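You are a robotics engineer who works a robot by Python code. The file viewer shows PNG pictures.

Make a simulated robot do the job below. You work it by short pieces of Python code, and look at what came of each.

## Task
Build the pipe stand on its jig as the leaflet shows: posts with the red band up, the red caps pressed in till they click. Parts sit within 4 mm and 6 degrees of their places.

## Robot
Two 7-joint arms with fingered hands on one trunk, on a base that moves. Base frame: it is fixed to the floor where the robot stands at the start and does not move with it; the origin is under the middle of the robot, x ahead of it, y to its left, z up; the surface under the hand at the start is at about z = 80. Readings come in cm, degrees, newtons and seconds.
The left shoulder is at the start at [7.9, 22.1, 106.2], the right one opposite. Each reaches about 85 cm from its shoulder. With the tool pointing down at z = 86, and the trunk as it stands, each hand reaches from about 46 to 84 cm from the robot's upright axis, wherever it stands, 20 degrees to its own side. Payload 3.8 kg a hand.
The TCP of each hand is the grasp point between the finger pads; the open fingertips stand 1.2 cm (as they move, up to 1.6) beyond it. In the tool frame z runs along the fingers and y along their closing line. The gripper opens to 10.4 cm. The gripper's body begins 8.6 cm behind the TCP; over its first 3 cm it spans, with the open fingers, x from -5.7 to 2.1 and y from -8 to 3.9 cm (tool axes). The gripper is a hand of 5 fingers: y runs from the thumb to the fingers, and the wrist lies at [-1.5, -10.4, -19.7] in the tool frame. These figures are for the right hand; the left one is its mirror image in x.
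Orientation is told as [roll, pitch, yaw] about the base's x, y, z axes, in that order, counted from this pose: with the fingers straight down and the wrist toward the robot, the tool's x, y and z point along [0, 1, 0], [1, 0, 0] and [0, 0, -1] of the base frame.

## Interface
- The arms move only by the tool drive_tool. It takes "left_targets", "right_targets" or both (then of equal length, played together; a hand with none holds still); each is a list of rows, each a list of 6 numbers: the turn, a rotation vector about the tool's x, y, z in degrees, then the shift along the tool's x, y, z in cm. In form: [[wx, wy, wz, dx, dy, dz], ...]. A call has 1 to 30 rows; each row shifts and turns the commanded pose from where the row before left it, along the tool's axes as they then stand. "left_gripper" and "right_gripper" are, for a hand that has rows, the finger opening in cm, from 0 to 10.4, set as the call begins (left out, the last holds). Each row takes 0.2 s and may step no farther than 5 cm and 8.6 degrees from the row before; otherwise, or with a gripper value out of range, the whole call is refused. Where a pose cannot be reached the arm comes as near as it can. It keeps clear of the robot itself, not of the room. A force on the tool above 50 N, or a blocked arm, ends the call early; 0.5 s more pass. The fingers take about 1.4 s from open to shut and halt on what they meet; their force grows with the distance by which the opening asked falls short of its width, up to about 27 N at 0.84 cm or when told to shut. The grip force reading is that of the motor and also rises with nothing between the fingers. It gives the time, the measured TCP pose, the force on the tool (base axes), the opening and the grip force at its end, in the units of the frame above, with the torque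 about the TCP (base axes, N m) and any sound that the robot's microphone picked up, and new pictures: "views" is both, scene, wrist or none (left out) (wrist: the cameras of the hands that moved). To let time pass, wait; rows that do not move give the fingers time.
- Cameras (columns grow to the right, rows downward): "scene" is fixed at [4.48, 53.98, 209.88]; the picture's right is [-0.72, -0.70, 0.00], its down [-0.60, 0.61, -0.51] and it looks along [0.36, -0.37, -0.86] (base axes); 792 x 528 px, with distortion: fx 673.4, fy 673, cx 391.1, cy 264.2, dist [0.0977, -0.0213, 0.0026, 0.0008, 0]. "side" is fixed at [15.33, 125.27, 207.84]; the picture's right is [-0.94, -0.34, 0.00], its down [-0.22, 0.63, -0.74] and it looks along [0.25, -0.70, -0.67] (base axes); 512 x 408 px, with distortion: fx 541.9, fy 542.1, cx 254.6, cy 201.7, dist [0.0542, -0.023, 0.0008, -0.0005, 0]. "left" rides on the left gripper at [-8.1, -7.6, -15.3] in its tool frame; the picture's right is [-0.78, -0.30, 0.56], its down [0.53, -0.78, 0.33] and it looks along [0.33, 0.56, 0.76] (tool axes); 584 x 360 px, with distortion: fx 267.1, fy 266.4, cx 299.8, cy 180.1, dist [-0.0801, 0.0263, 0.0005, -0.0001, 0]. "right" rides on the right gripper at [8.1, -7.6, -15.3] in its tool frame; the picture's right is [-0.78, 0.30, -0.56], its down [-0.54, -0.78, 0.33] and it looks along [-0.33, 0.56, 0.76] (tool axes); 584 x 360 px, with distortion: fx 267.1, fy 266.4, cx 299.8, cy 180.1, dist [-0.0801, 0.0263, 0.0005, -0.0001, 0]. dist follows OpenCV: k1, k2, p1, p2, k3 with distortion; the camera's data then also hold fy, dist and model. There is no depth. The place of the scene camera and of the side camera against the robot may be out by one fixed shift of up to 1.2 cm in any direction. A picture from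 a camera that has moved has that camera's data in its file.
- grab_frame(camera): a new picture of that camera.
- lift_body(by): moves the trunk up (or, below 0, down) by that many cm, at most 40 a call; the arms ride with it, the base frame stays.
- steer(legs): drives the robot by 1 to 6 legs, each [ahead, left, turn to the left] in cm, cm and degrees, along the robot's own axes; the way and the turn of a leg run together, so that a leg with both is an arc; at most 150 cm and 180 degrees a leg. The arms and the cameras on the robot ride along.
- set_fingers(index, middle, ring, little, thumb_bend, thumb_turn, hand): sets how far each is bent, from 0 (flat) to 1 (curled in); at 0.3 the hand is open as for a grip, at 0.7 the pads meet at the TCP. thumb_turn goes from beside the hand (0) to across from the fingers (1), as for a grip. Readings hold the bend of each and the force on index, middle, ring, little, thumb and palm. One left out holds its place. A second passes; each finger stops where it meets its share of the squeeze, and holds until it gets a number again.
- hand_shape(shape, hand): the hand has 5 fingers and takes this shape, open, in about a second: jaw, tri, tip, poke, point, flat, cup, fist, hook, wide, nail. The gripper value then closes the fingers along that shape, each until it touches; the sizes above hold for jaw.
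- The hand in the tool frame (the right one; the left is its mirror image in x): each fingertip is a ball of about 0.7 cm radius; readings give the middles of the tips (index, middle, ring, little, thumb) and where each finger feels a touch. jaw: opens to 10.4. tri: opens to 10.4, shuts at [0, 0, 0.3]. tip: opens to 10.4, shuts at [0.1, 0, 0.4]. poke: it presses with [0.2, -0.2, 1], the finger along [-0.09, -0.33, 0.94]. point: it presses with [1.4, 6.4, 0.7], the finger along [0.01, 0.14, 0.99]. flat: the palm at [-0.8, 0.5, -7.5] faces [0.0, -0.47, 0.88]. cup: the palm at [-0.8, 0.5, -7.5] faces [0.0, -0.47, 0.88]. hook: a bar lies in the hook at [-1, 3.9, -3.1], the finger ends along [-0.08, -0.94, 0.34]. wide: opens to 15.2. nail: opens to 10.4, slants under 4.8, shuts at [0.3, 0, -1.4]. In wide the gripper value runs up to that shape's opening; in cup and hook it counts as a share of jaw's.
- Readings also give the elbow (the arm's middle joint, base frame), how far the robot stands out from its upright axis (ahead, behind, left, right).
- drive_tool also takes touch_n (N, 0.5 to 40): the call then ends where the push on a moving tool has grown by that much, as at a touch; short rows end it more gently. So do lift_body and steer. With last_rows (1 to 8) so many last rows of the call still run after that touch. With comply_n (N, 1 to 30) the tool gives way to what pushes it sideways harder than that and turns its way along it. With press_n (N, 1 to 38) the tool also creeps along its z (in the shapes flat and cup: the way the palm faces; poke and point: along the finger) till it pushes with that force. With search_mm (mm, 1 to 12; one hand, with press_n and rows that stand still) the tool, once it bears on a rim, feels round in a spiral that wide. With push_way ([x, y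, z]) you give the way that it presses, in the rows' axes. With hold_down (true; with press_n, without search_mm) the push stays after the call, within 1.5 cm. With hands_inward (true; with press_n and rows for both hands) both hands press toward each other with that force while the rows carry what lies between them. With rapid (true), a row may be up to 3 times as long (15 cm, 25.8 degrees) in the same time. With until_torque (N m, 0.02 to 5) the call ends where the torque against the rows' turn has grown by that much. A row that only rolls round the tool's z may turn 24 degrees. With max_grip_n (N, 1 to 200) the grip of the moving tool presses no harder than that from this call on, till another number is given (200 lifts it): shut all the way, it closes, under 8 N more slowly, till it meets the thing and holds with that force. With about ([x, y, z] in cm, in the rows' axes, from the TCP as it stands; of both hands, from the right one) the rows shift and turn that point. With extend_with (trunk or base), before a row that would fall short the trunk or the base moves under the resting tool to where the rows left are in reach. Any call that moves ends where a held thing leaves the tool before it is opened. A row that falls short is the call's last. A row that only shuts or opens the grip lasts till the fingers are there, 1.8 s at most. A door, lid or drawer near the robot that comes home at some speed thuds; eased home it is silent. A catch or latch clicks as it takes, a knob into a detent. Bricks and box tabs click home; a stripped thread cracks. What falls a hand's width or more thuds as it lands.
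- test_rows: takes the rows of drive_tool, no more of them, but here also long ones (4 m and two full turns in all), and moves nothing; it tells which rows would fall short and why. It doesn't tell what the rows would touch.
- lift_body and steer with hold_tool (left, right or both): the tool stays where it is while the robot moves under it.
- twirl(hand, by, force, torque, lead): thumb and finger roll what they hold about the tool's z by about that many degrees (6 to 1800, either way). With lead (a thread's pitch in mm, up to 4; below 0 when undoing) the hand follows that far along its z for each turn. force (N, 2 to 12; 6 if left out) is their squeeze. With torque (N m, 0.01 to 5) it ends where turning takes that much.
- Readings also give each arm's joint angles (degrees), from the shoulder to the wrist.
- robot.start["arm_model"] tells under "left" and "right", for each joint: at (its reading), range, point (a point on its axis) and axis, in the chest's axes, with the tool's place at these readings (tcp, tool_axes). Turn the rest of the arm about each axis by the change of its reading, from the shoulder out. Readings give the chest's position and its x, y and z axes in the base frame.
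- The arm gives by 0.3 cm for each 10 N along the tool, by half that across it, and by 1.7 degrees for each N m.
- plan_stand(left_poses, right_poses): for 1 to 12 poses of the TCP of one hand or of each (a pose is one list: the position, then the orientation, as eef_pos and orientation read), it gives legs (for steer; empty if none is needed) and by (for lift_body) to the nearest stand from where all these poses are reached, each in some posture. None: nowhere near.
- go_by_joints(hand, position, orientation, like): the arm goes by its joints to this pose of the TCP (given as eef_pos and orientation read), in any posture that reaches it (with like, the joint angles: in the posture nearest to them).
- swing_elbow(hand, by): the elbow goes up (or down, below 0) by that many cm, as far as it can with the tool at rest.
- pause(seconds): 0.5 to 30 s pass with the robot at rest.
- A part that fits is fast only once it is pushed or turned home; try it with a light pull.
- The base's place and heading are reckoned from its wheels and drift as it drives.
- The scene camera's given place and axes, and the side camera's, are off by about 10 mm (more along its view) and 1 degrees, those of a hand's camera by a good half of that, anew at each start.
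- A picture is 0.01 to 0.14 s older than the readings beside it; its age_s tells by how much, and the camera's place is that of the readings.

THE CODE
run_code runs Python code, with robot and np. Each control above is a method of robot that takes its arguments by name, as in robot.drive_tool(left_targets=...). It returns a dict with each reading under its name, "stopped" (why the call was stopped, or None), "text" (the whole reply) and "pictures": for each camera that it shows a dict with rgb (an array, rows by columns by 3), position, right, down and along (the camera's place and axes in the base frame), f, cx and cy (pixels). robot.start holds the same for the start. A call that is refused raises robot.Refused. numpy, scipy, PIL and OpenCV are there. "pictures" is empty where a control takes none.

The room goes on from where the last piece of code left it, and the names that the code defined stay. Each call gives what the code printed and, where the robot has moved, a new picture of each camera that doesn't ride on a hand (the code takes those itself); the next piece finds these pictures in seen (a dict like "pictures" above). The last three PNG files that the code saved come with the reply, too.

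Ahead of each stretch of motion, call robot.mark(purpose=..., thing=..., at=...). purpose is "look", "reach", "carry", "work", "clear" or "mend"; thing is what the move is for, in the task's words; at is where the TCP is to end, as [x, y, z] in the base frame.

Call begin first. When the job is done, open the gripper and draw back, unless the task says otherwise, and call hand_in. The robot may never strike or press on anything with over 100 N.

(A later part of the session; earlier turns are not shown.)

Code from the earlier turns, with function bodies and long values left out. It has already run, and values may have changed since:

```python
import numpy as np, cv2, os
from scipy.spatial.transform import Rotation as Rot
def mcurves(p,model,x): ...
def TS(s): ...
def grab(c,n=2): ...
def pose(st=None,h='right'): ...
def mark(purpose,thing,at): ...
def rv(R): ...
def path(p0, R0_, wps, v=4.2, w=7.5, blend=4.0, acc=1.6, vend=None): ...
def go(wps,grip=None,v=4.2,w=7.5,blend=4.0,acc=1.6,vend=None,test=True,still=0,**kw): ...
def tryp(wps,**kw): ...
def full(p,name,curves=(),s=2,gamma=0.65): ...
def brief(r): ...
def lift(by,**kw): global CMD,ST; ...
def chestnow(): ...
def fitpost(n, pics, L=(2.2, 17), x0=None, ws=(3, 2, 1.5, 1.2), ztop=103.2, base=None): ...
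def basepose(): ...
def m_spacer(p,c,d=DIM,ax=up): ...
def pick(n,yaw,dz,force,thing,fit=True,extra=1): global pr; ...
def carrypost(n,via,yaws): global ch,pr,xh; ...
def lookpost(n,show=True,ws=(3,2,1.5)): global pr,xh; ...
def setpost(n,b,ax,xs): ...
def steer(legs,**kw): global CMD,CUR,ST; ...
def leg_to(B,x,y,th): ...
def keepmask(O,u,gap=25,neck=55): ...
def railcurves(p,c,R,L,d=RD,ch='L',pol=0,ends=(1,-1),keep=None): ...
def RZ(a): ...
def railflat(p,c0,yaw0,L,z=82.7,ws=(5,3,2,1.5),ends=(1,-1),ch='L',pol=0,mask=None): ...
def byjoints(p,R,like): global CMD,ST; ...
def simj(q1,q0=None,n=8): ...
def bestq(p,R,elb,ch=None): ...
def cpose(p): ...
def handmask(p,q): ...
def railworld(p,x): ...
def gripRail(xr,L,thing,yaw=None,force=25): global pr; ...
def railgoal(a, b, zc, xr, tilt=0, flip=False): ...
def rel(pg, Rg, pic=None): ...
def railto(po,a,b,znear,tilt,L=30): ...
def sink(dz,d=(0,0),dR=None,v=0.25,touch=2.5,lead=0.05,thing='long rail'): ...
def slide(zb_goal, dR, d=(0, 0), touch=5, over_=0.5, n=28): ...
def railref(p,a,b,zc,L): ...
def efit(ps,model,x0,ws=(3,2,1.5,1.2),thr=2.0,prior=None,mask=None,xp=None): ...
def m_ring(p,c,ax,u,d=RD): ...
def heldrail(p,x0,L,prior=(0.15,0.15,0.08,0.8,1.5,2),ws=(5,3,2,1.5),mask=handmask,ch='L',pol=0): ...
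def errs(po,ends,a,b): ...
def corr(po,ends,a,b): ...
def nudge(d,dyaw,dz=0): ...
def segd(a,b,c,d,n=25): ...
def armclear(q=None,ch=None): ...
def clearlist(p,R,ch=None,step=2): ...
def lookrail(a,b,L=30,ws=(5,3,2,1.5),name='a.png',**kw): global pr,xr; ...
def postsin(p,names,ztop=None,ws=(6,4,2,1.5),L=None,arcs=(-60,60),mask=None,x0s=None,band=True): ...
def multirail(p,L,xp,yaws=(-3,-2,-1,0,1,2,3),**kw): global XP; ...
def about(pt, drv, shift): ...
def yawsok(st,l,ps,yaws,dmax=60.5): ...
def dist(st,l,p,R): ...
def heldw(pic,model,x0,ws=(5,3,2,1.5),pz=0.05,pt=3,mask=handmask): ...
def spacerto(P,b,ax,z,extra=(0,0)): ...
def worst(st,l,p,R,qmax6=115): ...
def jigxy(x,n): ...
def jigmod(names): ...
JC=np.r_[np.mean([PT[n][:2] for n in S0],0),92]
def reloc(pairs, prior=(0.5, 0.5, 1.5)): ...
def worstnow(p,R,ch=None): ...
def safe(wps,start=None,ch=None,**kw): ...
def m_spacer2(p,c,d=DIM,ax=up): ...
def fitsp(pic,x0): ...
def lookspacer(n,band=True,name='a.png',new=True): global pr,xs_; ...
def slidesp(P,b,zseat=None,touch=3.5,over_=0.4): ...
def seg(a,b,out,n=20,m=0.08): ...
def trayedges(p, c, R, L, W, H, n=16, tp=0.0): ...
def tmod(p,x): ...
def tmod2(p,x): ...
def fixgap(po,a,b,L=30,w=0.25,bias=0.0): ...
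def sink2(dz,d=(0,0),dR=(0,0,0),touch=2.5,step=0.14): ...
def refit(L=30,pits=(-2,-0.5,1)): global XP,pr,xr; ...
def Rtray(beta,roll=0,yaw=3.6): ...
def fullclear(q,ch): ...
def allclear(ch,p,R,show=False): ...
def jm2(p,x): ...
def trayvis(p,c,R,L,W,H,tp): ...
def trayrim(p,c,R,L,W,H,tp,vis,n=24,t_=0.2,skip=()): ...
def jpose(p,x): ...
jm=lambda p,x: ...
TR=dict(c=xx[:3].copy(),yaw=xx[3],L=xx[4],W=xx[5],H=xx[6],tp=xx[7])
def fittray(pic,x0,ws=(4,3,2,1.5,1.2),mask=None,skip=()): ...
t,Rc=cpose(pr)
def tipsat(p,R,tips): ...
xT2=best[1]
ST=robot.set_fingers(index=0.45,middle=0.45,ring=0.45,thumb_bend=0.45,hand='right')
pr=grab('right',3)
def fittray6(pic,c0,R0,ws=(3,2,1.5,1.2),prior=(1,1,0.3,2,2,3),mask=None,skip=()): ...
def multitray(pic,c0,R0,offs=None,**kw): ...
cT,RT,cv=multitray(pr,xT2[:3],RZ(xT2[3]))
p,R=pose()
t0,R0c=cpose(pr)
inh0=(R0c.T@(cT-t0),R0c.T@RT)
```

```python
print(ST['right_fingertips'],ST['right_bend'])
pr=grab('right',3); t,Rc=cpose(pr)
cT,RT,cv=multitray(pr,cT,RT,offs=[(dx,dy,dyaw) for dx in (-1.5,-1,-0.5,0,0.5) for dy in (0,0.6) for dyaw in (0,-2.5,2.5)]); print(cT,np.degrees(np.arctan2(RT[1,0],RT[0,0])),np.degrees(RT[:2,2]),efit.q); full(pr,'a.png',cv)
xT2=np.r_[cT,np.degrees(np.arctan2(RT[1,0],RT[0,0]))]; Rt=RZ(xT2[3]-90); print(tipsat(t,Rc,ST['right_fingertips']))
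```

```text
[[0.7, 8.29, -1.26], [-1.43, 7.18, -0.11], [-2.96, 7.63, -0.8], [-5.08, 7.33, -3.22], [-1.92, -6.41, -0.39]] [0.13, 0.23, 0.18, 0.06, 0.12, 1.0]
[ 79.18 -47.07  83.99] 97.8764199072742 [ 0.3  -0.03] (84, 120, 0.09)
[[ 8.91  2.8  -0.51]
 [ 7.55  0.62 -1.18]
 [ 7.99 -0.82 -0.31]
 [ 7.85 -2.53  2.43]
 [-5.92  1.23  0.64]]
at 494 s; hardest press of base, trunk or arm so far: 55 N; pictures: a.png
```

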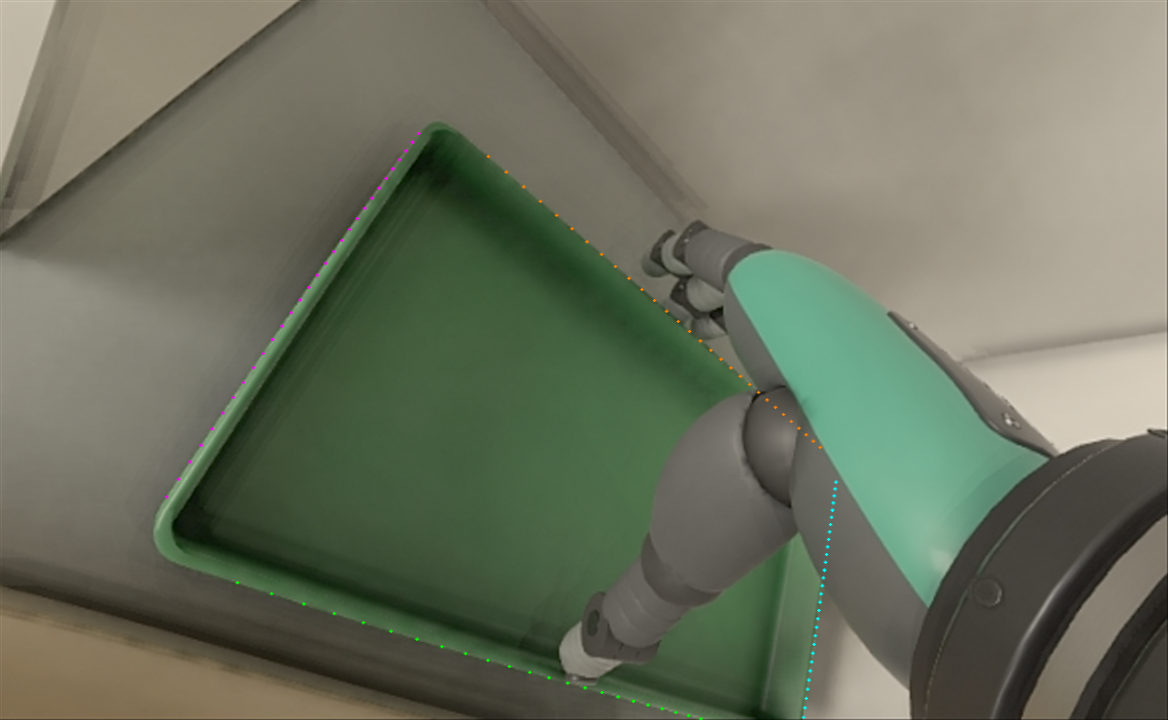

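```python
p,R=pose(); mark('mend','green tray',[82.3,-44.5,81.4])
go([(p+[0,0,0.8],None)],v=0.5,acc=0.3)
ST=robot.set_fingers(index=0.05,middle=0.06,ring=0.05,little=0.03,thumb_bend=0.0,hand='right'); CMD=None; brief(ST); print(ST['right_fingertips'],ST['right_bend'])
lift(-4.2,hold_tool='right'); print(fullclear(ST['right_joint angles'],chestnow()))
pr=grab('right',3); t,Rc=cpose(pr)
cT,RT,cv=multitray(pr,cT,RT,offs=[(0,0,0),(0.3,0,0),(-0.3,0,0)]); print(cT,np.degrees(np.arctan2(RT[1,0],RT[0,0])),np.degrees(RT[:2,2]),efit.q); full(pr,'a.png',cv)
xT2=np.r_[cT,np.degrees(np.arctan2(RT[1,0],RT[0,0]))]; Rt=RZ(xT2[3]-90); tips=np.array(ST['right_fingertips']); print(tips); print(tipsat(t,Rc,tips))
```

```text
t 495.4 p [ 79.23 -44.46  84.11] ori [-9.1   6.3   3.35] F [0.8, -0.4, -1.1] T [-0.01, 0.01, 0.02] w 13.5 g 0.1 ff [0.1, 0.5, 0.0, 0.0, 0.0, 0.0] el [39.02, -47.24, 119.13] q [-31.6, 61.8, 23.7, 45.6, 62.4, -36.6, 15.2] |  ['hardest press of base, trunk or arm so far: 55 N', 'stops so far: 2']
   meas-cmd [-0.07 -0.16 -0.04  0.    0.    0.  ]
t 496.7 p [ 79.23 -44.45  84.13] ori [-9.1   6.3   3.35] F [-0.4, 0.0, -0.7] T [0.0, 0.01, -0.02] w 15.5 g 0.0 ff [0.1, 0.0, 0.0, 0.0, 0.0, 0.0] el [39.02, -47.24, 119.13] q [-31.6, 61.8, 23.7, 45.6, 62.4, -36.6, 15.2] |  ['hardest press of base, trunk or arm so far: 55 N', 'stops so far: 2']
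[[1.03, 9.18, -1.85], [-1.09, 8.66, -0.59], [-3.1, 9.18, -1.8], [-5.33, 7.62, -3.54], [-2.03, -7.48, -0.98]] [0.05, 0.14, 0.05, 0.0, 0.05, 1.0]
t 498.1 p [ 79.15 -44.4   84.09] ori [-9.    6.3   3.35] F [-0.2, 0.5, 1.5] T [-0.01, 0.02, 0.01] w 15.5 g 0.0 ff [0.0, 0.0, 0.0, 0.0, 0.1, 0.0] el [38.61, -49.4, 117.21] q [-45.6, 62.1, 37.8, 55.6, 62.2, -41.1, 18.7] |  ['hardest press of base, trunk or arm so far: 55 N', 'stops so far: 2']
chest [-3.49, -24.83, 127.1] [-34.1, 11.6]
[2.97 2.46 6.31 8.97]
[ 78.99 -46.97  84.04] 97.78828218794331 [ 0.09 -0.07] (88, 120, 0.1)
[[ 1.03  9.18 -1.85]
 [-1.1   9.59 -1.03]
 [-3.1   9.18 -1.8 ]
 [-5.31  7.72 -3.69]
 [-2.03 -7.48 -0.98]]
[[10.07  3.15  0.83]
 [10.25  0.9   0.31]
 [ 9.82 -0.93  1.43]
 [ 8.46 -2.72  3.78]
 [-6.73  1.28  2.23]]
at 498 s; hardest press of base, trunk or arm so far: 55 N; pictures: scene, side, a.png
```

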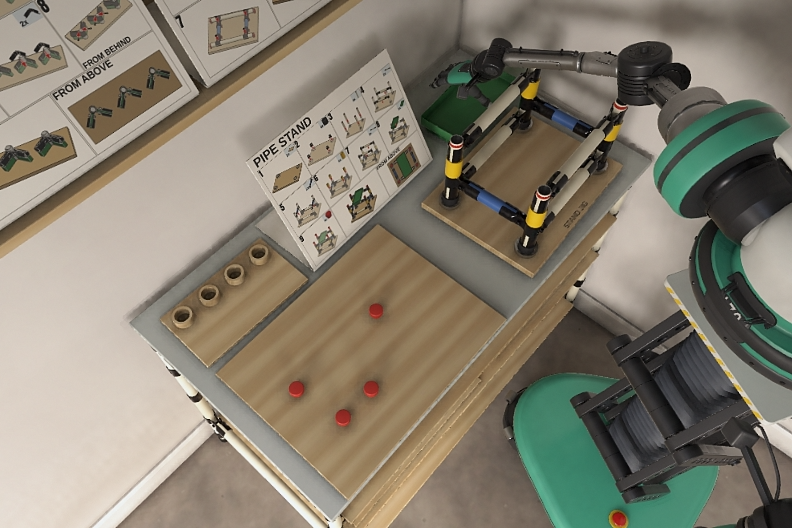

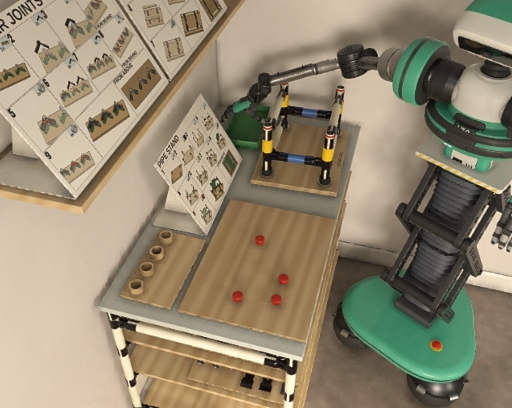

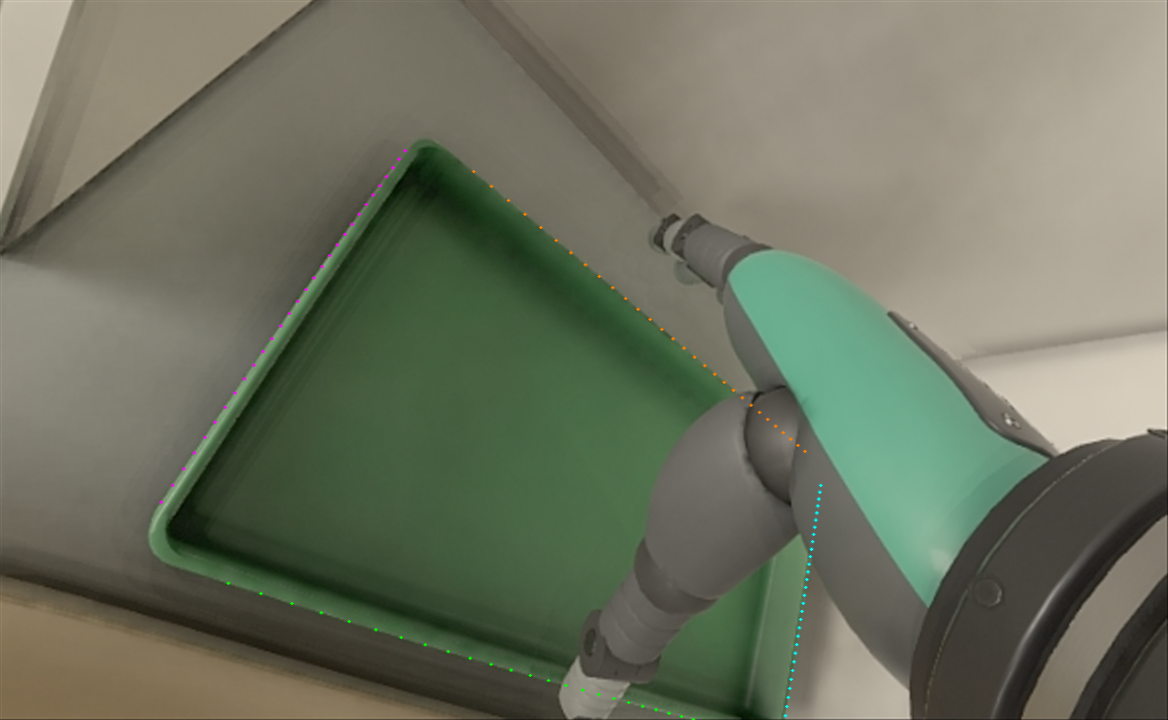

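```python
ST=robot.swing_elbow(hand='right',by=6); CMD=None; brief(ST); print(fullclear(ST['right_joint angles'],chestnow()))
p,R=pose(); dp=p-t
def handfor(c,yawT,Rg,tip,across,along,depth):
    Rt=RZ(yawT-90); return np.r_[c[:2],0]+Rt@np.array([across,along,0])+[0,0,c[2]-depth]-Rg@np.array(tip)
RA=Rtray(7,8.5,3); A=handfor(xT2[:3],xT2[3],RA,tips[4],-7.85,0.9,-0.15)
RB=Rtray(2.5,7,-2); cB=np.array([82.6,-46.6,84.02]); Bp=handfor(cB,91,RB,tips[4],-7.65,0.9,1.2)
print(A,Bp); print(tipsat(A,RA,tips))
ch=chestnow()
for f in (0,0.3,0.6,1):
    Rf=Rot.from_rotvec(rv(RB@RA.T)*max(0,(f-0.3)/0.7),degrees=True).as_matrix()@RA; pf=A+(Bp-A)*np.array([f,f,f]); print(f,allclear(ch,pf,Rf))
allclear(ch,A,RA,True)
print(tryp([(A+[0,0,1.8],RA),(A,None),(A+0.3*(Bp-A),None),(Bp,RB)],v=0.7,w=1.2,acc=0.3,blend=0.4))
```

```text
t 499.0 p [ 79.16 -44.37  84.06] ori [-9.1   6.3   3.45] F [-0.4, 0.4, 0.1] T [-0.02, -0.01, -0.01] w 15.5 g 0.0 ff [0.0, 0.0, 0.1, 0.0, 0.1, 0.0] el [40.82, -48.7, 121.75] q [-63.6, 72.2, 32.7, 55.6, 79.6, -30.8, 24.8] |  ['hardest press of base, trunk or arm so far: 55 N', 'stops so far: 2']
[ 3.61  2.46 10.44  9.68]
[ 78.25 -44.9   82.02] [ 82.42 -44.2   81.27]
[[ 8.94  2.66 -1.48]
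 [ 9.1   0.41 -2.02]
 [ 8.67 -1.42 -0.92]
 [ 7.33 -3.23  1.44]
 [-7.85  0.9   0.15]]
0 d58.0 n50 min[-1.1  0.7 -2.4  9.2] max2.2
0.3 d59.1 n49 min[-1.   1.7 -1.7 10.7] max2.8
0.6 d59.8 n49 min[-1.2  2.1 -1.2 11.8] max2.8
1 d60.7 n48 min[-1.3  2.8 -0.1 13.7] max2.8
    [ 75  54 138  54 -73 -34 -70] [ 48 -27 120] [ 2.   0.7  9.6 13.6]
    [ 81  58 143  54 -82 -29 -72] [ 48 -29 122] [ 2.1  0.7 11.8 13.6]
    [ 88  63 148  54 -92 -24 -73] [ 48 -30 124] [ 2.2  0.7 13.8 13.6]
    [-67  77  23  54  91 -24  25] [ 44 -46 122] [ 1.8  0.7 11.5 10.8]
    [-58  72  25  54  81 -29  24] [ 43 -47 121] [1.6 0.7 9.5 9.8]
    [-51  66  29  54  72 -34  22] [ 42 -48 119] [1.3 0.7 7.6 9.3]
    [-44  62  34  54  64 -39  18] [ 40 -48 117] [1.  0.7 5.9 9.2]
    [-37  57  39  54  56 -43  15] [ 40 -47 114] [0.7 0.7 4.4 9.5]
    [-31  53  44  54  48 -47  10] [ 39 -47 112] [ 0.3  0.7  3.5 10.4]
    [-24  49  49  54  41 -51   5] [ 38 -45 110] [-0.1  0.7  2.8 11.6]
    [-18  45  55  54  33 -54   0] [ 38 -44 109] [-0.4  0.7  1.4 13.3]
    [-11  42  61  54  25 -56  -5] [ 38 -42 107] [-0.7  0.7  0.2 13.6]
    [ -4  40  67  54  17 -58 -11] [ 38 -40 106] [-0.9  0.7 -0.8 13.6]
    [  3  38  73  54  10 -59 -17] [ 38 -37 106] [-1.   0.7 -1.6 13.6]
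    [ 10  36  80  54   2 -60 -23] [ 39 -35 105] [-1.1  0.7 -2.2 13.6]
    [ 17  36  86  54  -6 -60 -29] [ 39 -33 106] [-1.   0.7 -2.4 13.6]
    [ 24  35  93  54 -14 -59 -35] [ 40 -31 106] [-0.8  0.7 -2.2 13.6]
    [ 31  36  99  54 -22 -57 -40] [ 41 -29 108] [-0.6  0.7 -1.9 13.6]
    [ 38  37 105  54 -30 -55 -46] [ 42 -27 109] [-0.1  0.7 -1.7 13.6]
    [ 45  39 112  54 -37 -52 -51] [ 43 -26 111] [ 0.4  0.7 -0.5 13.6]
    [ 52  41 118  54 -45 -49 -56] [ 45 -26 113] [ 0.9  0.7  1.5 13.6]
    [ 58  44 124  54 -53 -45 -61] [ 46 -26 115] [ 1.3  0.7  3.8 13.6]
    [ 65  48 130  54 -60 -41 -65] [ 47 -26 117] [ 1.7  0.7  6.1 13.6]
    [ 71  52 135  54 -69 -36 -68] [ 47 -27 119] [ 2.   0.7  8.5 13.6]
    [  7  93 -77  54 134 -12   9] [ 46 -41 125] [ 2.1  0.7 16.1 13.6]
14 every row is in reach
every row is in reach
right fingertips at the last pose, as now bent (base frame): [[89.9, -47.2, 82.8], [90.4, -49.4, 82.3], [89.7, -51.3, 83.1], [88.1, -53.1, 85.4], [73.1, -48.9, 83.0]]
at 499 s; hardest press of base, trunk or arm so far: 55 N; pictures: scene, side
```

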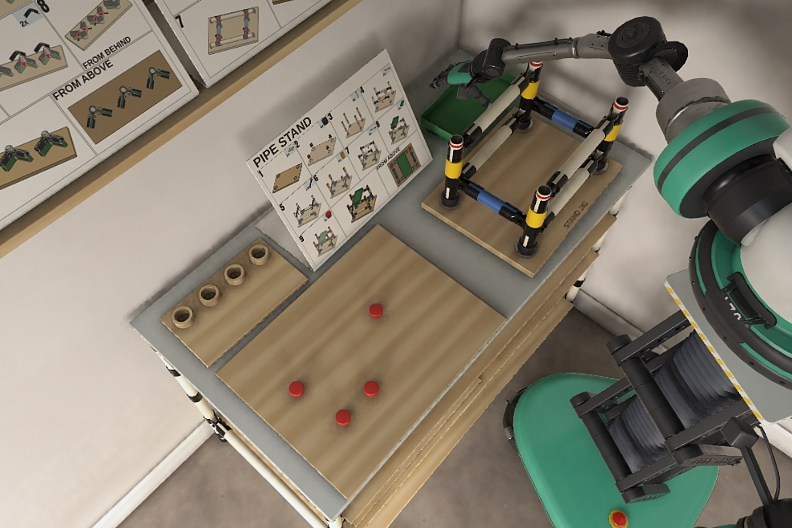

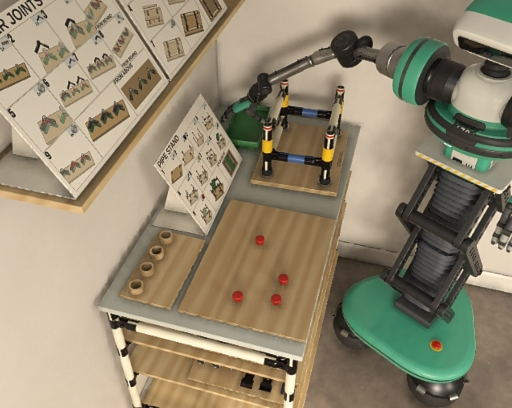

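```python
import inspect
print(pose())
print(ST.keys())
print(A, Bp)
```

```text
(array([ 79.16, -44.37,  84.06]), array([[-0.08,  0.99, -0.1 ],
       [ 0.98,  0.06, -0.16],
       [-0.16, -0.11, -0.98]]))
dict_keys(['stopped', 'text', 't', 'left_eef_pos', 'left_orientation', 'left_wrist_force', 'left_ft_torque', 'left_width', 'left_grasp_force', 'left_shape', 'left_bend', 'left_finger forces', 'left_fingertips', 'left_joint angles', 'left_elbow', 'right_eef_pos', 'right_orientation', 'right_wrist_force', 'right_ft_torque', 'right_width', 'right_grasp_force', 'right_shape', 'right_bend', 'right_finger forces', 'right_fingertips', 'right_joint angles', 'right_elbow', 'trunk travel left (down, up)', 'robot x, y, heading', 'stands out', 'chest position', 'chest axes', 'hardest press of base, trunk or arm so far', 'stops so far', 'pictures'])
[ 78.25 -44.9   82.02] [ 82.42 -44.2   81.27]
at 499 s; hardest press of base, trunk or arm so far: 55 N; pictures: none, as the robot has not moved
```

```python
pr=grab('right'); ps=grab('scene'); pd=grab('side')
full(pr,'a.png'); full(ps,'b.png',s=2); full(pd,'c.png',s=2)
print(xT2, tipsat(*pose(),tips).round(2)); print(fullclear(ST['right_joint angles'],chestnow()))
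```

```text
[ 78.99 -46.97  84.04  97.79] [[ 9.91  3.16  0.66]
 [10.09  0.9   0.15]
 [ 9.66 -0.92  1.26]
 [ 8.32 -2.71  3.62]
 [-6.89  1.26  2.12]]
[ 3.61  2.46 10.44  9.68]
at 499 s; hardest press of base, trunk or arm so far: 55 N; pictures: a.png, b.png, c.png
```

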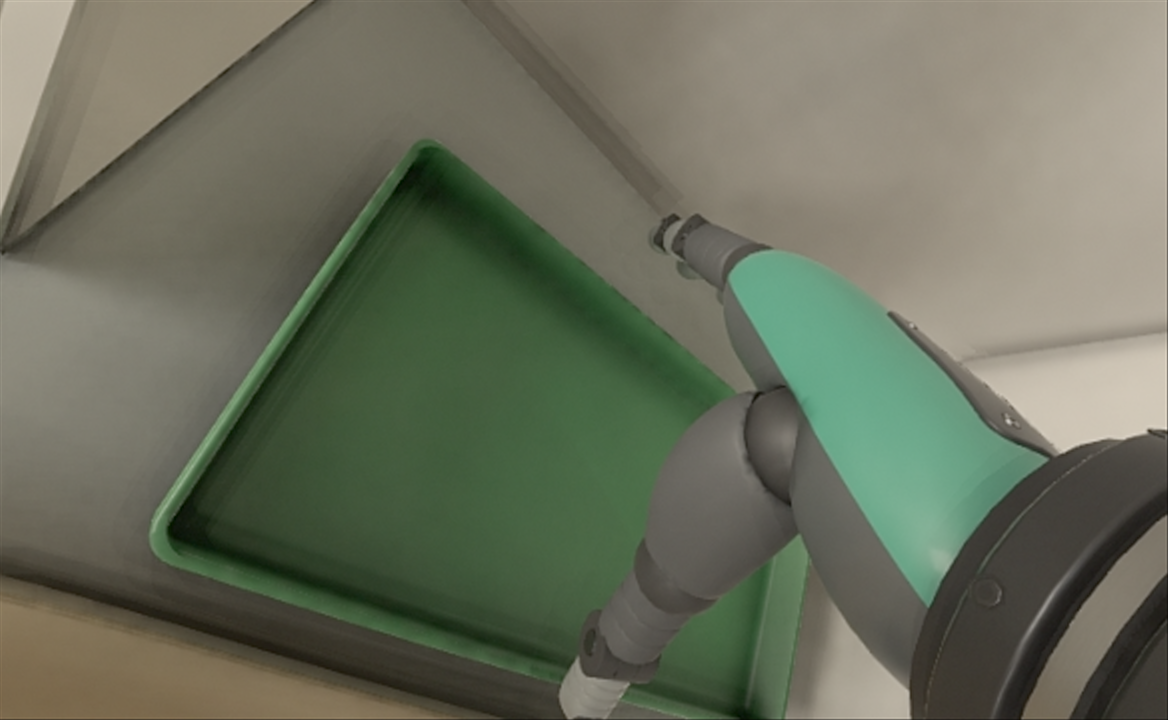

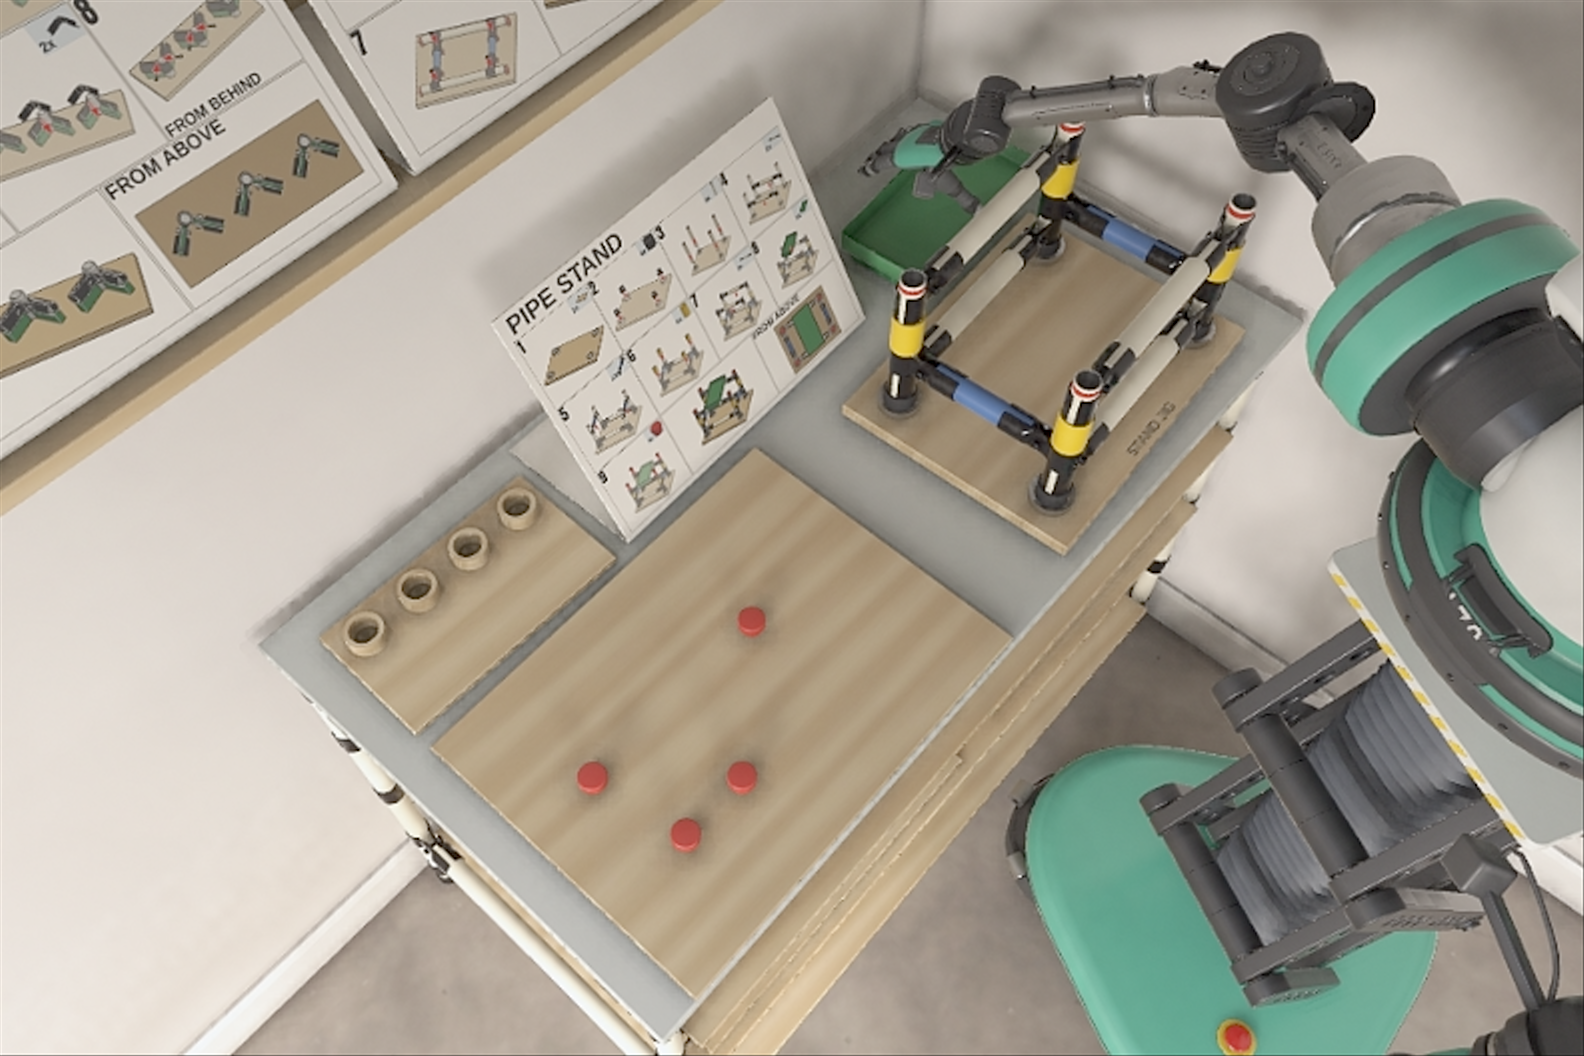

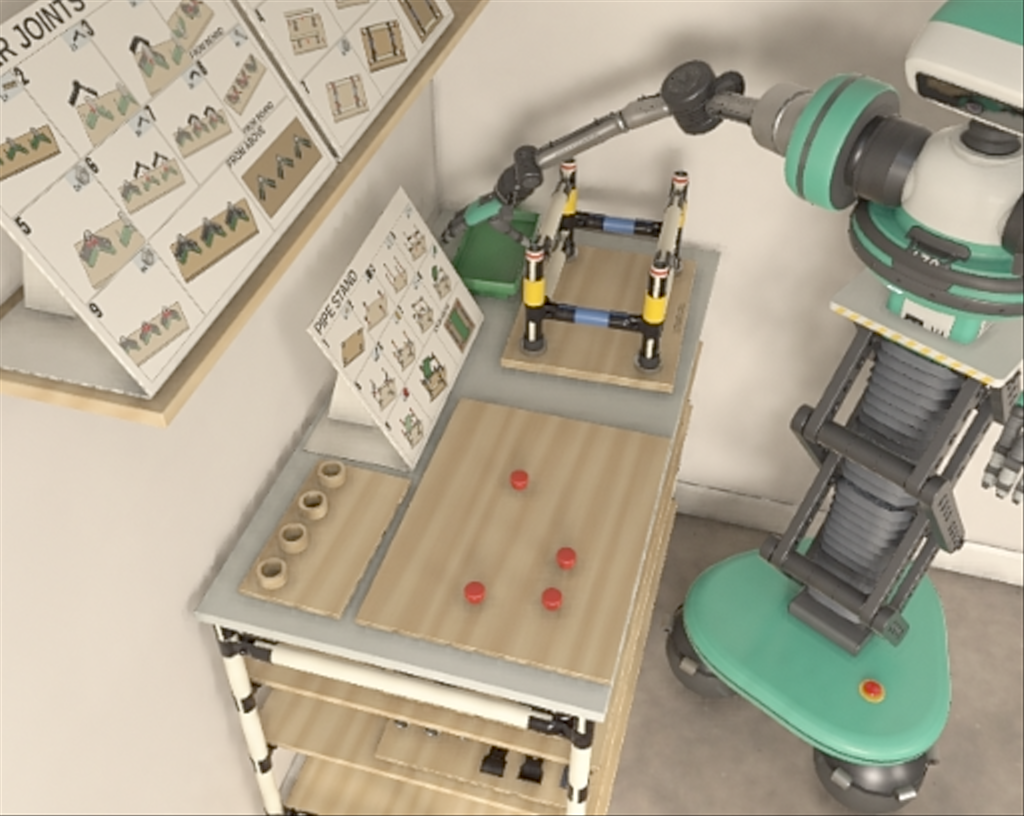

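```python
RA=Rtray(7,8.5,3); RB=Rtray(2.5,7,-2)
p,R=pose()
wps=[(A+[0,0,1.8],RA),(A,None),(A+0.3*(Bp-A),None),(Bp,RB)]
for q in path(p,R,wps,0.7,1.2,0.4,0.3,None):
    F=np.array(tips)@q[1].T+q[0]
    print(q[0].round(2),'thumb',tipsat(*q,tips)[4].round(2),'mid',F[1].round(1), allclear(chestnow(),*q))
print(Rt)
```

```text
[ 78.92 -44.51  84.  ] thumb [-7.14  1.17  2.07] mid [ 88.6 -44.9  84.1] d57.5 n64 min[ 0.5  2.2 -2.4  8.8] max3.8
[ 78.46 -44.78  83.86] thumb [-7.62  0.99  1.97] mid [ 88.2 -45.2  83.9] d57.4 n65 min[ 0.4  1.8 -2.4  8.5] max3.5
[ 78.25 -44.9   83.41] thumb [-7.85  0.9   1.53] mid [ 87.9 -45.3  83.4] d57.4 n64 min[ 0.   1.4 -2.5  8.5] max3.1
[ 78.25 -44.9   82.75] thumb [-7.85  0.9   0.88] mid [ 87.9 -45.3  82.8] d57.7 n53 min[-0.5  1.1 -2.5  8.8] max2.7
[ 78.31 -44.89  82.15] thumb [-7.78  0.9   0.28] mid [ 88.  -45.3  82.2] d58.0 n50 min[-1.   0.8 -2.4  9.2] max2.3
[ 78.82 -44.81  81.92] thumb [-7.28  0.92  0.05] mid [ 88.5 -45.2  81.9] d58.5 n50 min[-1.1  1.1 -2.2  9.8] max2.5
[ 79.43 -44.7   81.81] thumb [-6.66  0.95 -0.07] mid [ 89.1 -45.1  81.8] d59.0 n48 min[-1.   1.6 -1.8 10.6] max2.7
[ 79.93 -44.62  81.72] thumb [-6.18  1.05 -0.25] mid [ 89.6 -45.2  81.8] d59.4 n49 min[-1.1  1.8 -1.5 11.1] max2.8
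[ 80.4  -44.54  81.64] thumb [-5.75  1.16 -0.43] mid [ 90.1 -45.2  81.9] d59.6 n50 min[-1.1  2.  -1.3 11.5] max2.8
[ 80.87 -44.46  81.55] thumb [-5.31  1.28 -0.62] mid [ 90.5 -45.3  81.9] d59.9 n48 min[-1.2  2.2 -1.1 12. ] max2.8
[ 81.34 -44.38  81.47] thumb [-4.87  1.4  -0.8 ] mid [ 91.  -45.4  81.9] d60.1 n50 min[-1.2  2.4 -0.8 12.4] max2.9
[ 81.81 -44.3   81.38] thumb [-4.43  1.52 -0.99] mid [ 91.4 -45.4  82. ] d60.4 n50 min[-1.2  2.5 -0.5 12.9] max2.9
[ 82.22 -44.23  81.31] thumb [-4.05  1.62 -1.15] mid [ 91.8 -45.5  82. ] d60.6 n49 min[-1.3  2.7 -0.2 13.4] max2.8
[ 82.42 -44.2   81.27] thumb [-3.86  1.67 -1.22] mid [ 92.  -45.5  82. ] d60.7 n48 min[-1.3  2.8 -0.1 13.7] max2.8
[[ 0.99 -0.14  0.  ]
 [ 0.14  0.99  0.  ]
 [ 0.    0.    1.  ]]
at 499 s; hardest press of base, trunk or arm so far: 55 N; pictures: none, as the robot has not moved
```

```python
mark('mend','green tray',Bp)
go(wps,v=0.7,w=1.2,acc=0.3,blend=0.4,touch_n=10)
print(fullclear(ST['right_joint angles'],chestnow()))
pr=grab('right')
c,Rr,cur=multitray(pr,cT+[3.2,0.4,0],RZ(-5)@RT,offs=[(dx,dy,dw) for dx,dy in ((0,0),(0.7,0),(-0.7,0),(0,0.7),(0,-0.7)) for dw in (0,-3,3,-6,6)])
print(c,rv(Rr),efit.q)
full(pr,'a.png',cur)
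```

```text
t 502.5 p [ 82.26 -44.19  81.72] ori [-7.3   3.   -2.05] F [-0.7, 0.8, 6.1] T [-0.08, 0.29, -0.02] w 15.49 g 4.0 ff [1.9, 0.1, 0.0, 0.0, 5.7, 0.0] el [41.74, -45.14, 115.96] q [-23.6, 67.9, 10.7, 37.3, 71.2, -32.6, 19.1] |  ['hardest press of base, trunk or arm so far: 55 N', 'stops so far: 2']
   meas-cmd [-0.16  0.02  0.45 -0.26  0.52 -0.03]
[ 1.59  2.95  7.44 13.76]
[ 83.3  -46.73  84.06] [-0.21 -0.32 93.97] (74, 120, 0.2)
at 503 s; hardest press of base, trunk or arm so far: 55 N; pictures: scene, side, a.png
```

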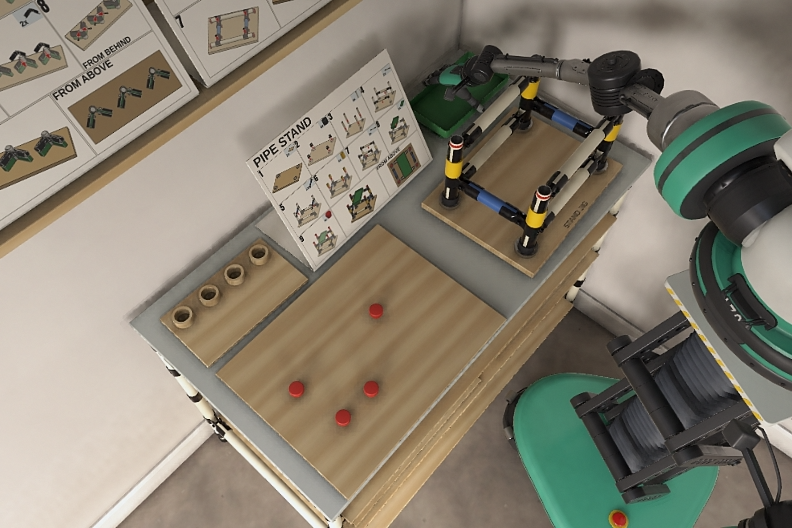

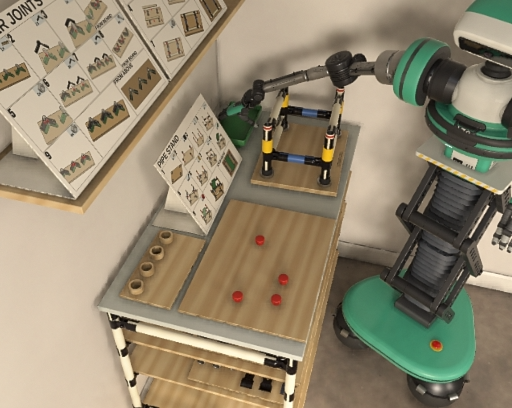

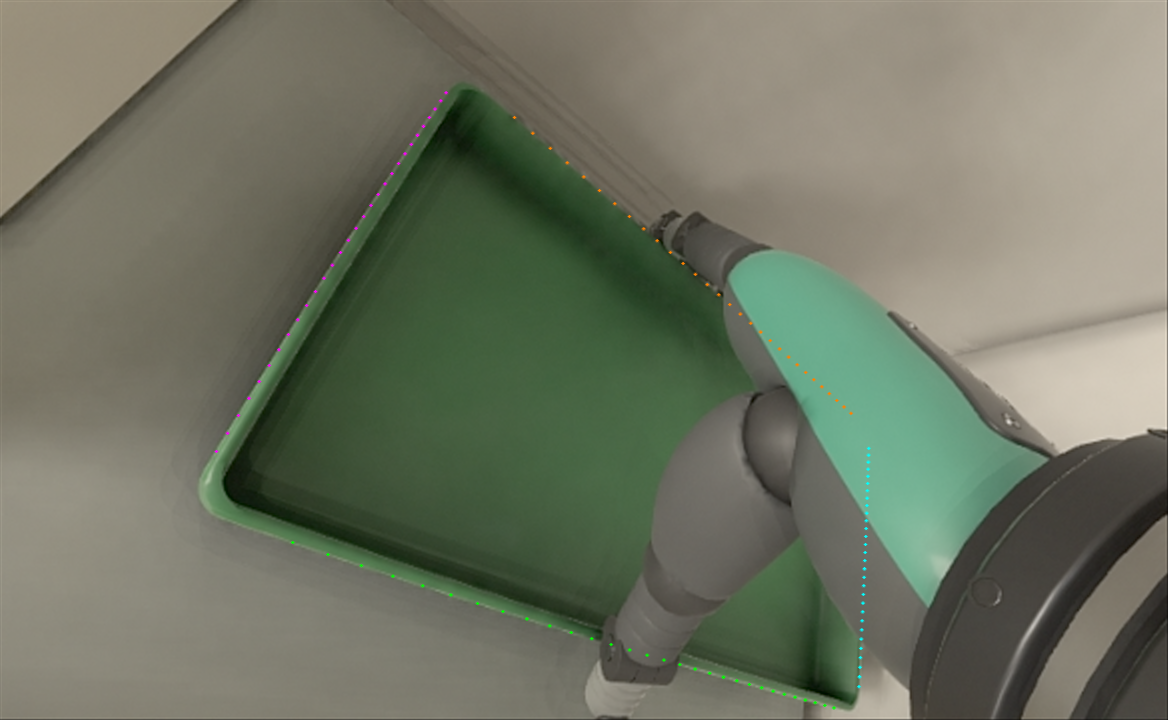

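```python
print(ST['text'])
cT,RT=c,Rr; xT2=np.r_[c,rv(Rr)[2]]; Rt=RZ(xT2[3]-90)
p,R=pose(); tips=np.array(ST['right_fingertips']); print(tips)
print(tipsat(p,R,tips).round(2)); print((tips@R.T+p).round(2))
```

```text
t: 502.5
left_eef_pos: [-8.44, 24.68, 121.01]
left_orientation: [-0.2, 0.2, 63.4]
left_wrist_force: [0.9, 0.1, -0.1]
left_ft_torque: [-0.01, 0.01, 0.0]
left_width: 10.38
left_grasp_force: 0.0
left_shape: jaw
left_bend: [0.3, 0.3, 0.3, 0.3, 0.3, 0.97]
left_finger forces: [0.0, 0.0, 0.1, 0.0, 0.0, 0.0]
left_fingertips: [[-0.55, 5.8, 0.28], [1.1, 5.85, 0.37], [2.8, 5.95, -0.03], [4.3, 5.65, -1.9], [0.01, -5.94, 0.17]]
left_joint angles: [50.0, 62.0, -14.1, 130.3, 67.6, -106.2, 43.3]
left_elbow: [-38.84, 11.08, 119.39]
right_eef_pos: [80.42, -47.68, 81.72]
right_orientation: [-7.3, 3.0, -4.5]
right_wrist_force: [-0.7, 0.8, 6.1]
right_ft_torque: [-0.08, 0.29, -0.02]
right_width: 15.49
right_grasp_force: 4.0
right_shape: fingers
right_bend: [0.04, 0.06, 0.05, 0.0, 0.04, 1.0]
right_finger forces: [1.9, 0.1, 0.0, 0.0, 5.7, 0.0]
right_fingertips: [[1.13, 9.18, -2.01], [-1.1, 9.86, -1.22], [-3.1, 9.18, -1.8], [-5.31, 7.72, -3.69], [-2.66, -7.21, -1.01]]
right_touch: [[1.1, 7.52, -3.0], -, -, -, [-2.21, -6.0, -1.81]]
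right_joint angles: [-23.6, 67.9, 10.7, 37.3, 71.2, -32.6, 19.1]
right_elbow: [41.74, -45.14, 115.96]
right joints allow a turn about the tool's z of: [40.0, 0.0]
trunk travel left (down, up): [-34.1, 11.6]
robot x, y, heading: [-2.37, -22.97, 63.4]
stands out: [47.8, 37.7, 55.7, 96.2]
chest position: [-3.74, -24.56, 126.99]
chest axes: [[0.445, 0.8948, -0.0364], [-0.8954, 0.4453, -0.0014], [0.0149, 0.0332, 0.9993]]
hardest press of base, trunk or arm so far: 55 N
stops so far: 2
[[ 1.13  9.18 -2.01]
 [-1.1   9.86 -1.22]
 [-3.1   9.18 -1.8 ]
 [-5.31  7.72 -3.69]
 [-2.66 -7.21 -1.01]]
[[ 8.49  3.01 -0.97]
 [ 8.9   0.64 -1.5 ]
 [ 8.07 -1.19 -0.64]
 [ 6.52 -2.99  1.59]
 [-8.22  0.86 -0.62]]
[[ 91.56 -43.14  83.09]
 [ 92.13 -45.48  82.55]
 [ 91.43 -47.36  83.42]
 [ 90.02 -49.26  85.64]
 [ 75.04 -46.44  83.44]]
at 503 s; hardest press of base, trunk or arm so far: 55 N; pictures: none, as the robot has not moved
```

```python
mark('reach','green tray',pose()[0])
ST=robot.set_fingers(index=.45,middle=.45,ring=.45,thumb_bend=.45,hand='right'); CMD=None; brief(ST)
pr=grab('right')
c,Rr,cur=multitray(pr,cT,RT)
print(c,rv(Rr),efit.q)
cT,RT=c,Rr; xT2=np.r_[c,rv(Rr)[2]]; Rt=RZ(xT2[3]-90)
p,R=pose(); tips=np.array(ST['right_fingertips'])
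print(ST['right_bend'],ST.get('right_touch')); print(tips); print(tipsat(p,R,tips).round(2))
full(pr,'a.png',cur)
```

```text
t 503.7 p [ 82.52 -44.13  82.01] ori [-7.2   2.5  -1.85] F [1.1, -0.9, 10.7] T [-0.06, 0.21, 0.01] w 15.31 g 13.4 ff [5.7, 2.7, 3.8, 0.0, 13.9, 0.0] el [41.6, -44.8, 116.41] q [-23.7, 68.0, 10.9, 37.2, 71.2, -32.3, 18.8] |  ['hardest press of base, trunk or arm so far: 55 N', 'stops so far: 2']
[ 83.26 -46.79  84.2 ] [-0.06 -0.09 93.87] (74, 120, 0.19)
[0.04, 0.11, 0.09, 0.0, 0.09, 1.0] [[1.0, 7.2, -2.67], [-1.28, 7.62, -2.42], [-3.08, 7.85, -2.15], None, [-2.07, -6.16, -1.75]]
[[ 0.94  9.1  -1.82]
 [-1.19  8.93 -0.59]
 [-3.11  8.76 -1.32]
 [-5.31  7.72 -3.69]
 [-2.57 -7.28 -0.97]]
[[ 8.68  2.94 -0.9 ]
 [ 8.24  0.7  -1.84]
 [ 7.93 -1.09 -0.87]
 [ 6.83 -2.87  1.8 ]
 [-7.98  1.   -0.59]]
at 504 s; hardest press of base, trunk or arm so far: 55 N; pictures: scene, side, a.png
```

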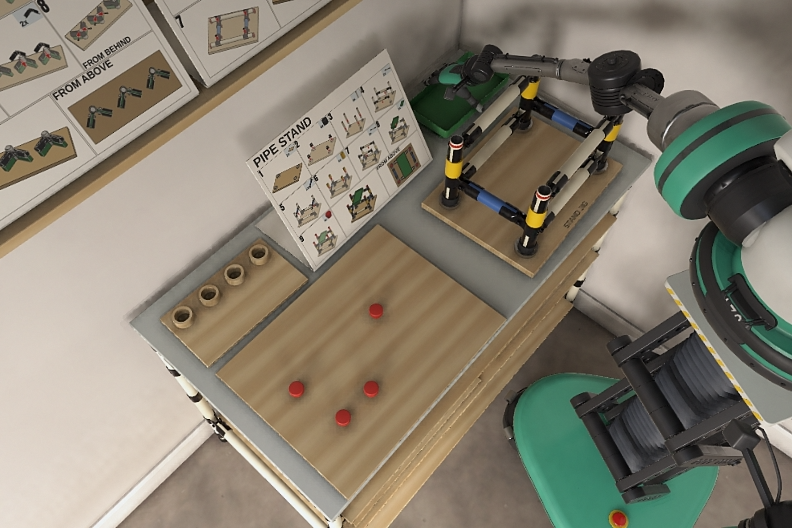

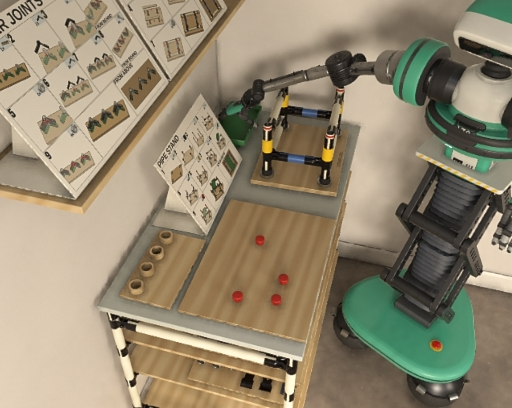

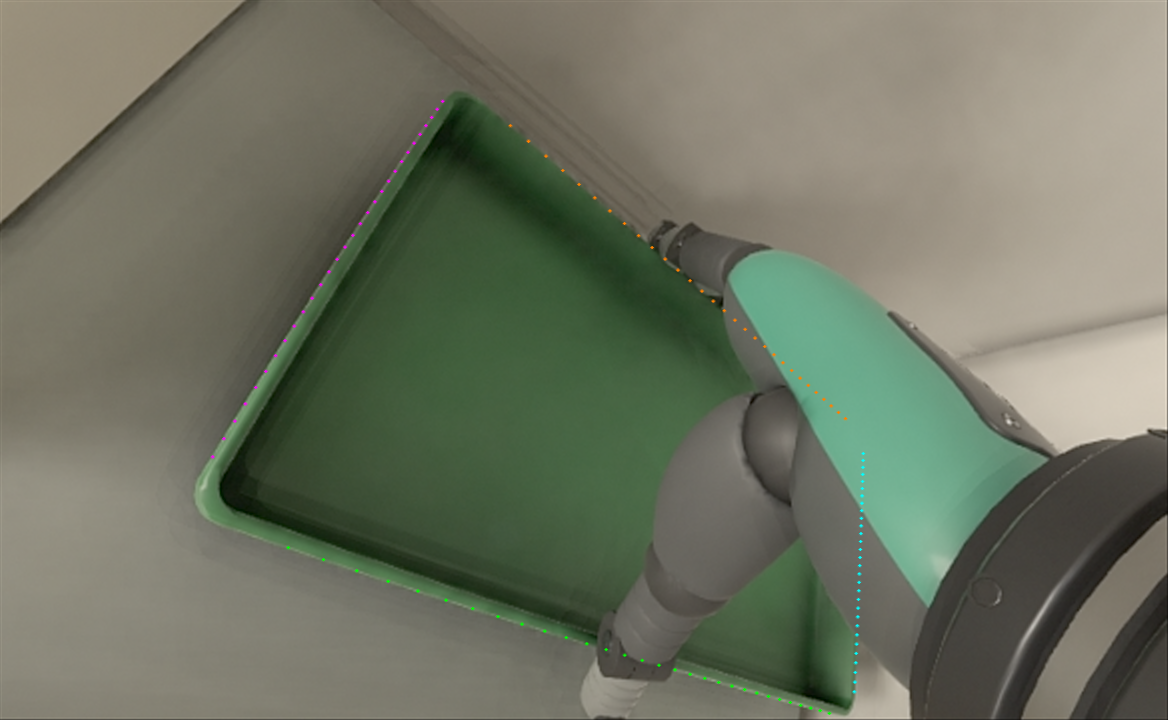

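```python
p,R=pose(); rel0=(R.T@(cT-p),R.T@RT)
mark('carry','green tray',p+[0,0,2.5])
go([(p+[-0.1,0,2.5],None)],v=0.6,w=1,acc=0.25)
print(ST['right_bend'],ST.get('right_touch'),ST['right_fingertips'])
p,R=pose(); pr=grab('right')
best=None
for dz in (0,-0.5,-1,-1.5,-2,-2.4):
    r=multitray(pr,R@rel0[0]+p+[0,0,dz],R@rel0[1],offs=[(0,0,0)],prior=(1,1,1,5,5,3)); print(dz,r[0],rv(r[1]),efit.q)
    sc=efit.q[0]/(1+3*efit.q[2])
    if best is None or sc>best[0]: best=(sc,r)
full(pr,'a.png',best[1][2])
```

```text
t 505.4 p [ 82.34 -44.24  83.8 ] ori [-7.1   2.5  -2.05] F [1.6, 0.4, 2.1] T [-0.03, -0.07, 0.05] w 13.99 g 1.1 ff [0.1, 0.0, 1.6, 0.1, 0.0, 0.0] el [41.23, -46.28, 118.06] q [-38.0, 70.0, 20.3, 44.7, 71.9, -33.0, 24.5] | stopped in row 6 (right hand): the held thing left the tool; the commanded pose is now the ['hardest press of base, trunk or arm so far: 55 N', 'stops so far: 2']
[0.07, 0.16, 0.17, 0.0, 0.13, 1.0] [None, None, [-2.96, 7.28, -0.26], None, None] [[1.03, 8.76, -1.47], [-1.41, 8.24, 0.0], [-3.06, 7.74, -0.66], [-5.31, 7.72, -3.69], [-2.76, -6.16, -0.63]]
0 [ 83.06 -46.67  85.98] [ 0.02 -0.17 92.4 ] (23, 120, 0.08)
-0.5 [ 83.06 -46.67  85.48] [ 0.02 -0.17 92.41] (25, 120, 0.09)
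-1 [ 83.06 -46.68  84.98] [ 0.02 -0.17 92.4 ] (26, 120, 0.1)
-1.5 [ 83.06 -46.68  84.48] [ 0.02 -0.17 92.4 ] (27, 120, 0.09)
-2 [ 83.06 -46.68  83.92] [ 0.56 -0.18 92.4 ] (41, 120, 0.1)
-2.4 [ 83.06 -46.68  83.69] [-0.27  0.54 92.42] (42, 120, 0.09)
at 507 s; hardest press of base, trunk or arm so far: 55 N; pictures: scene, side, a.png
```

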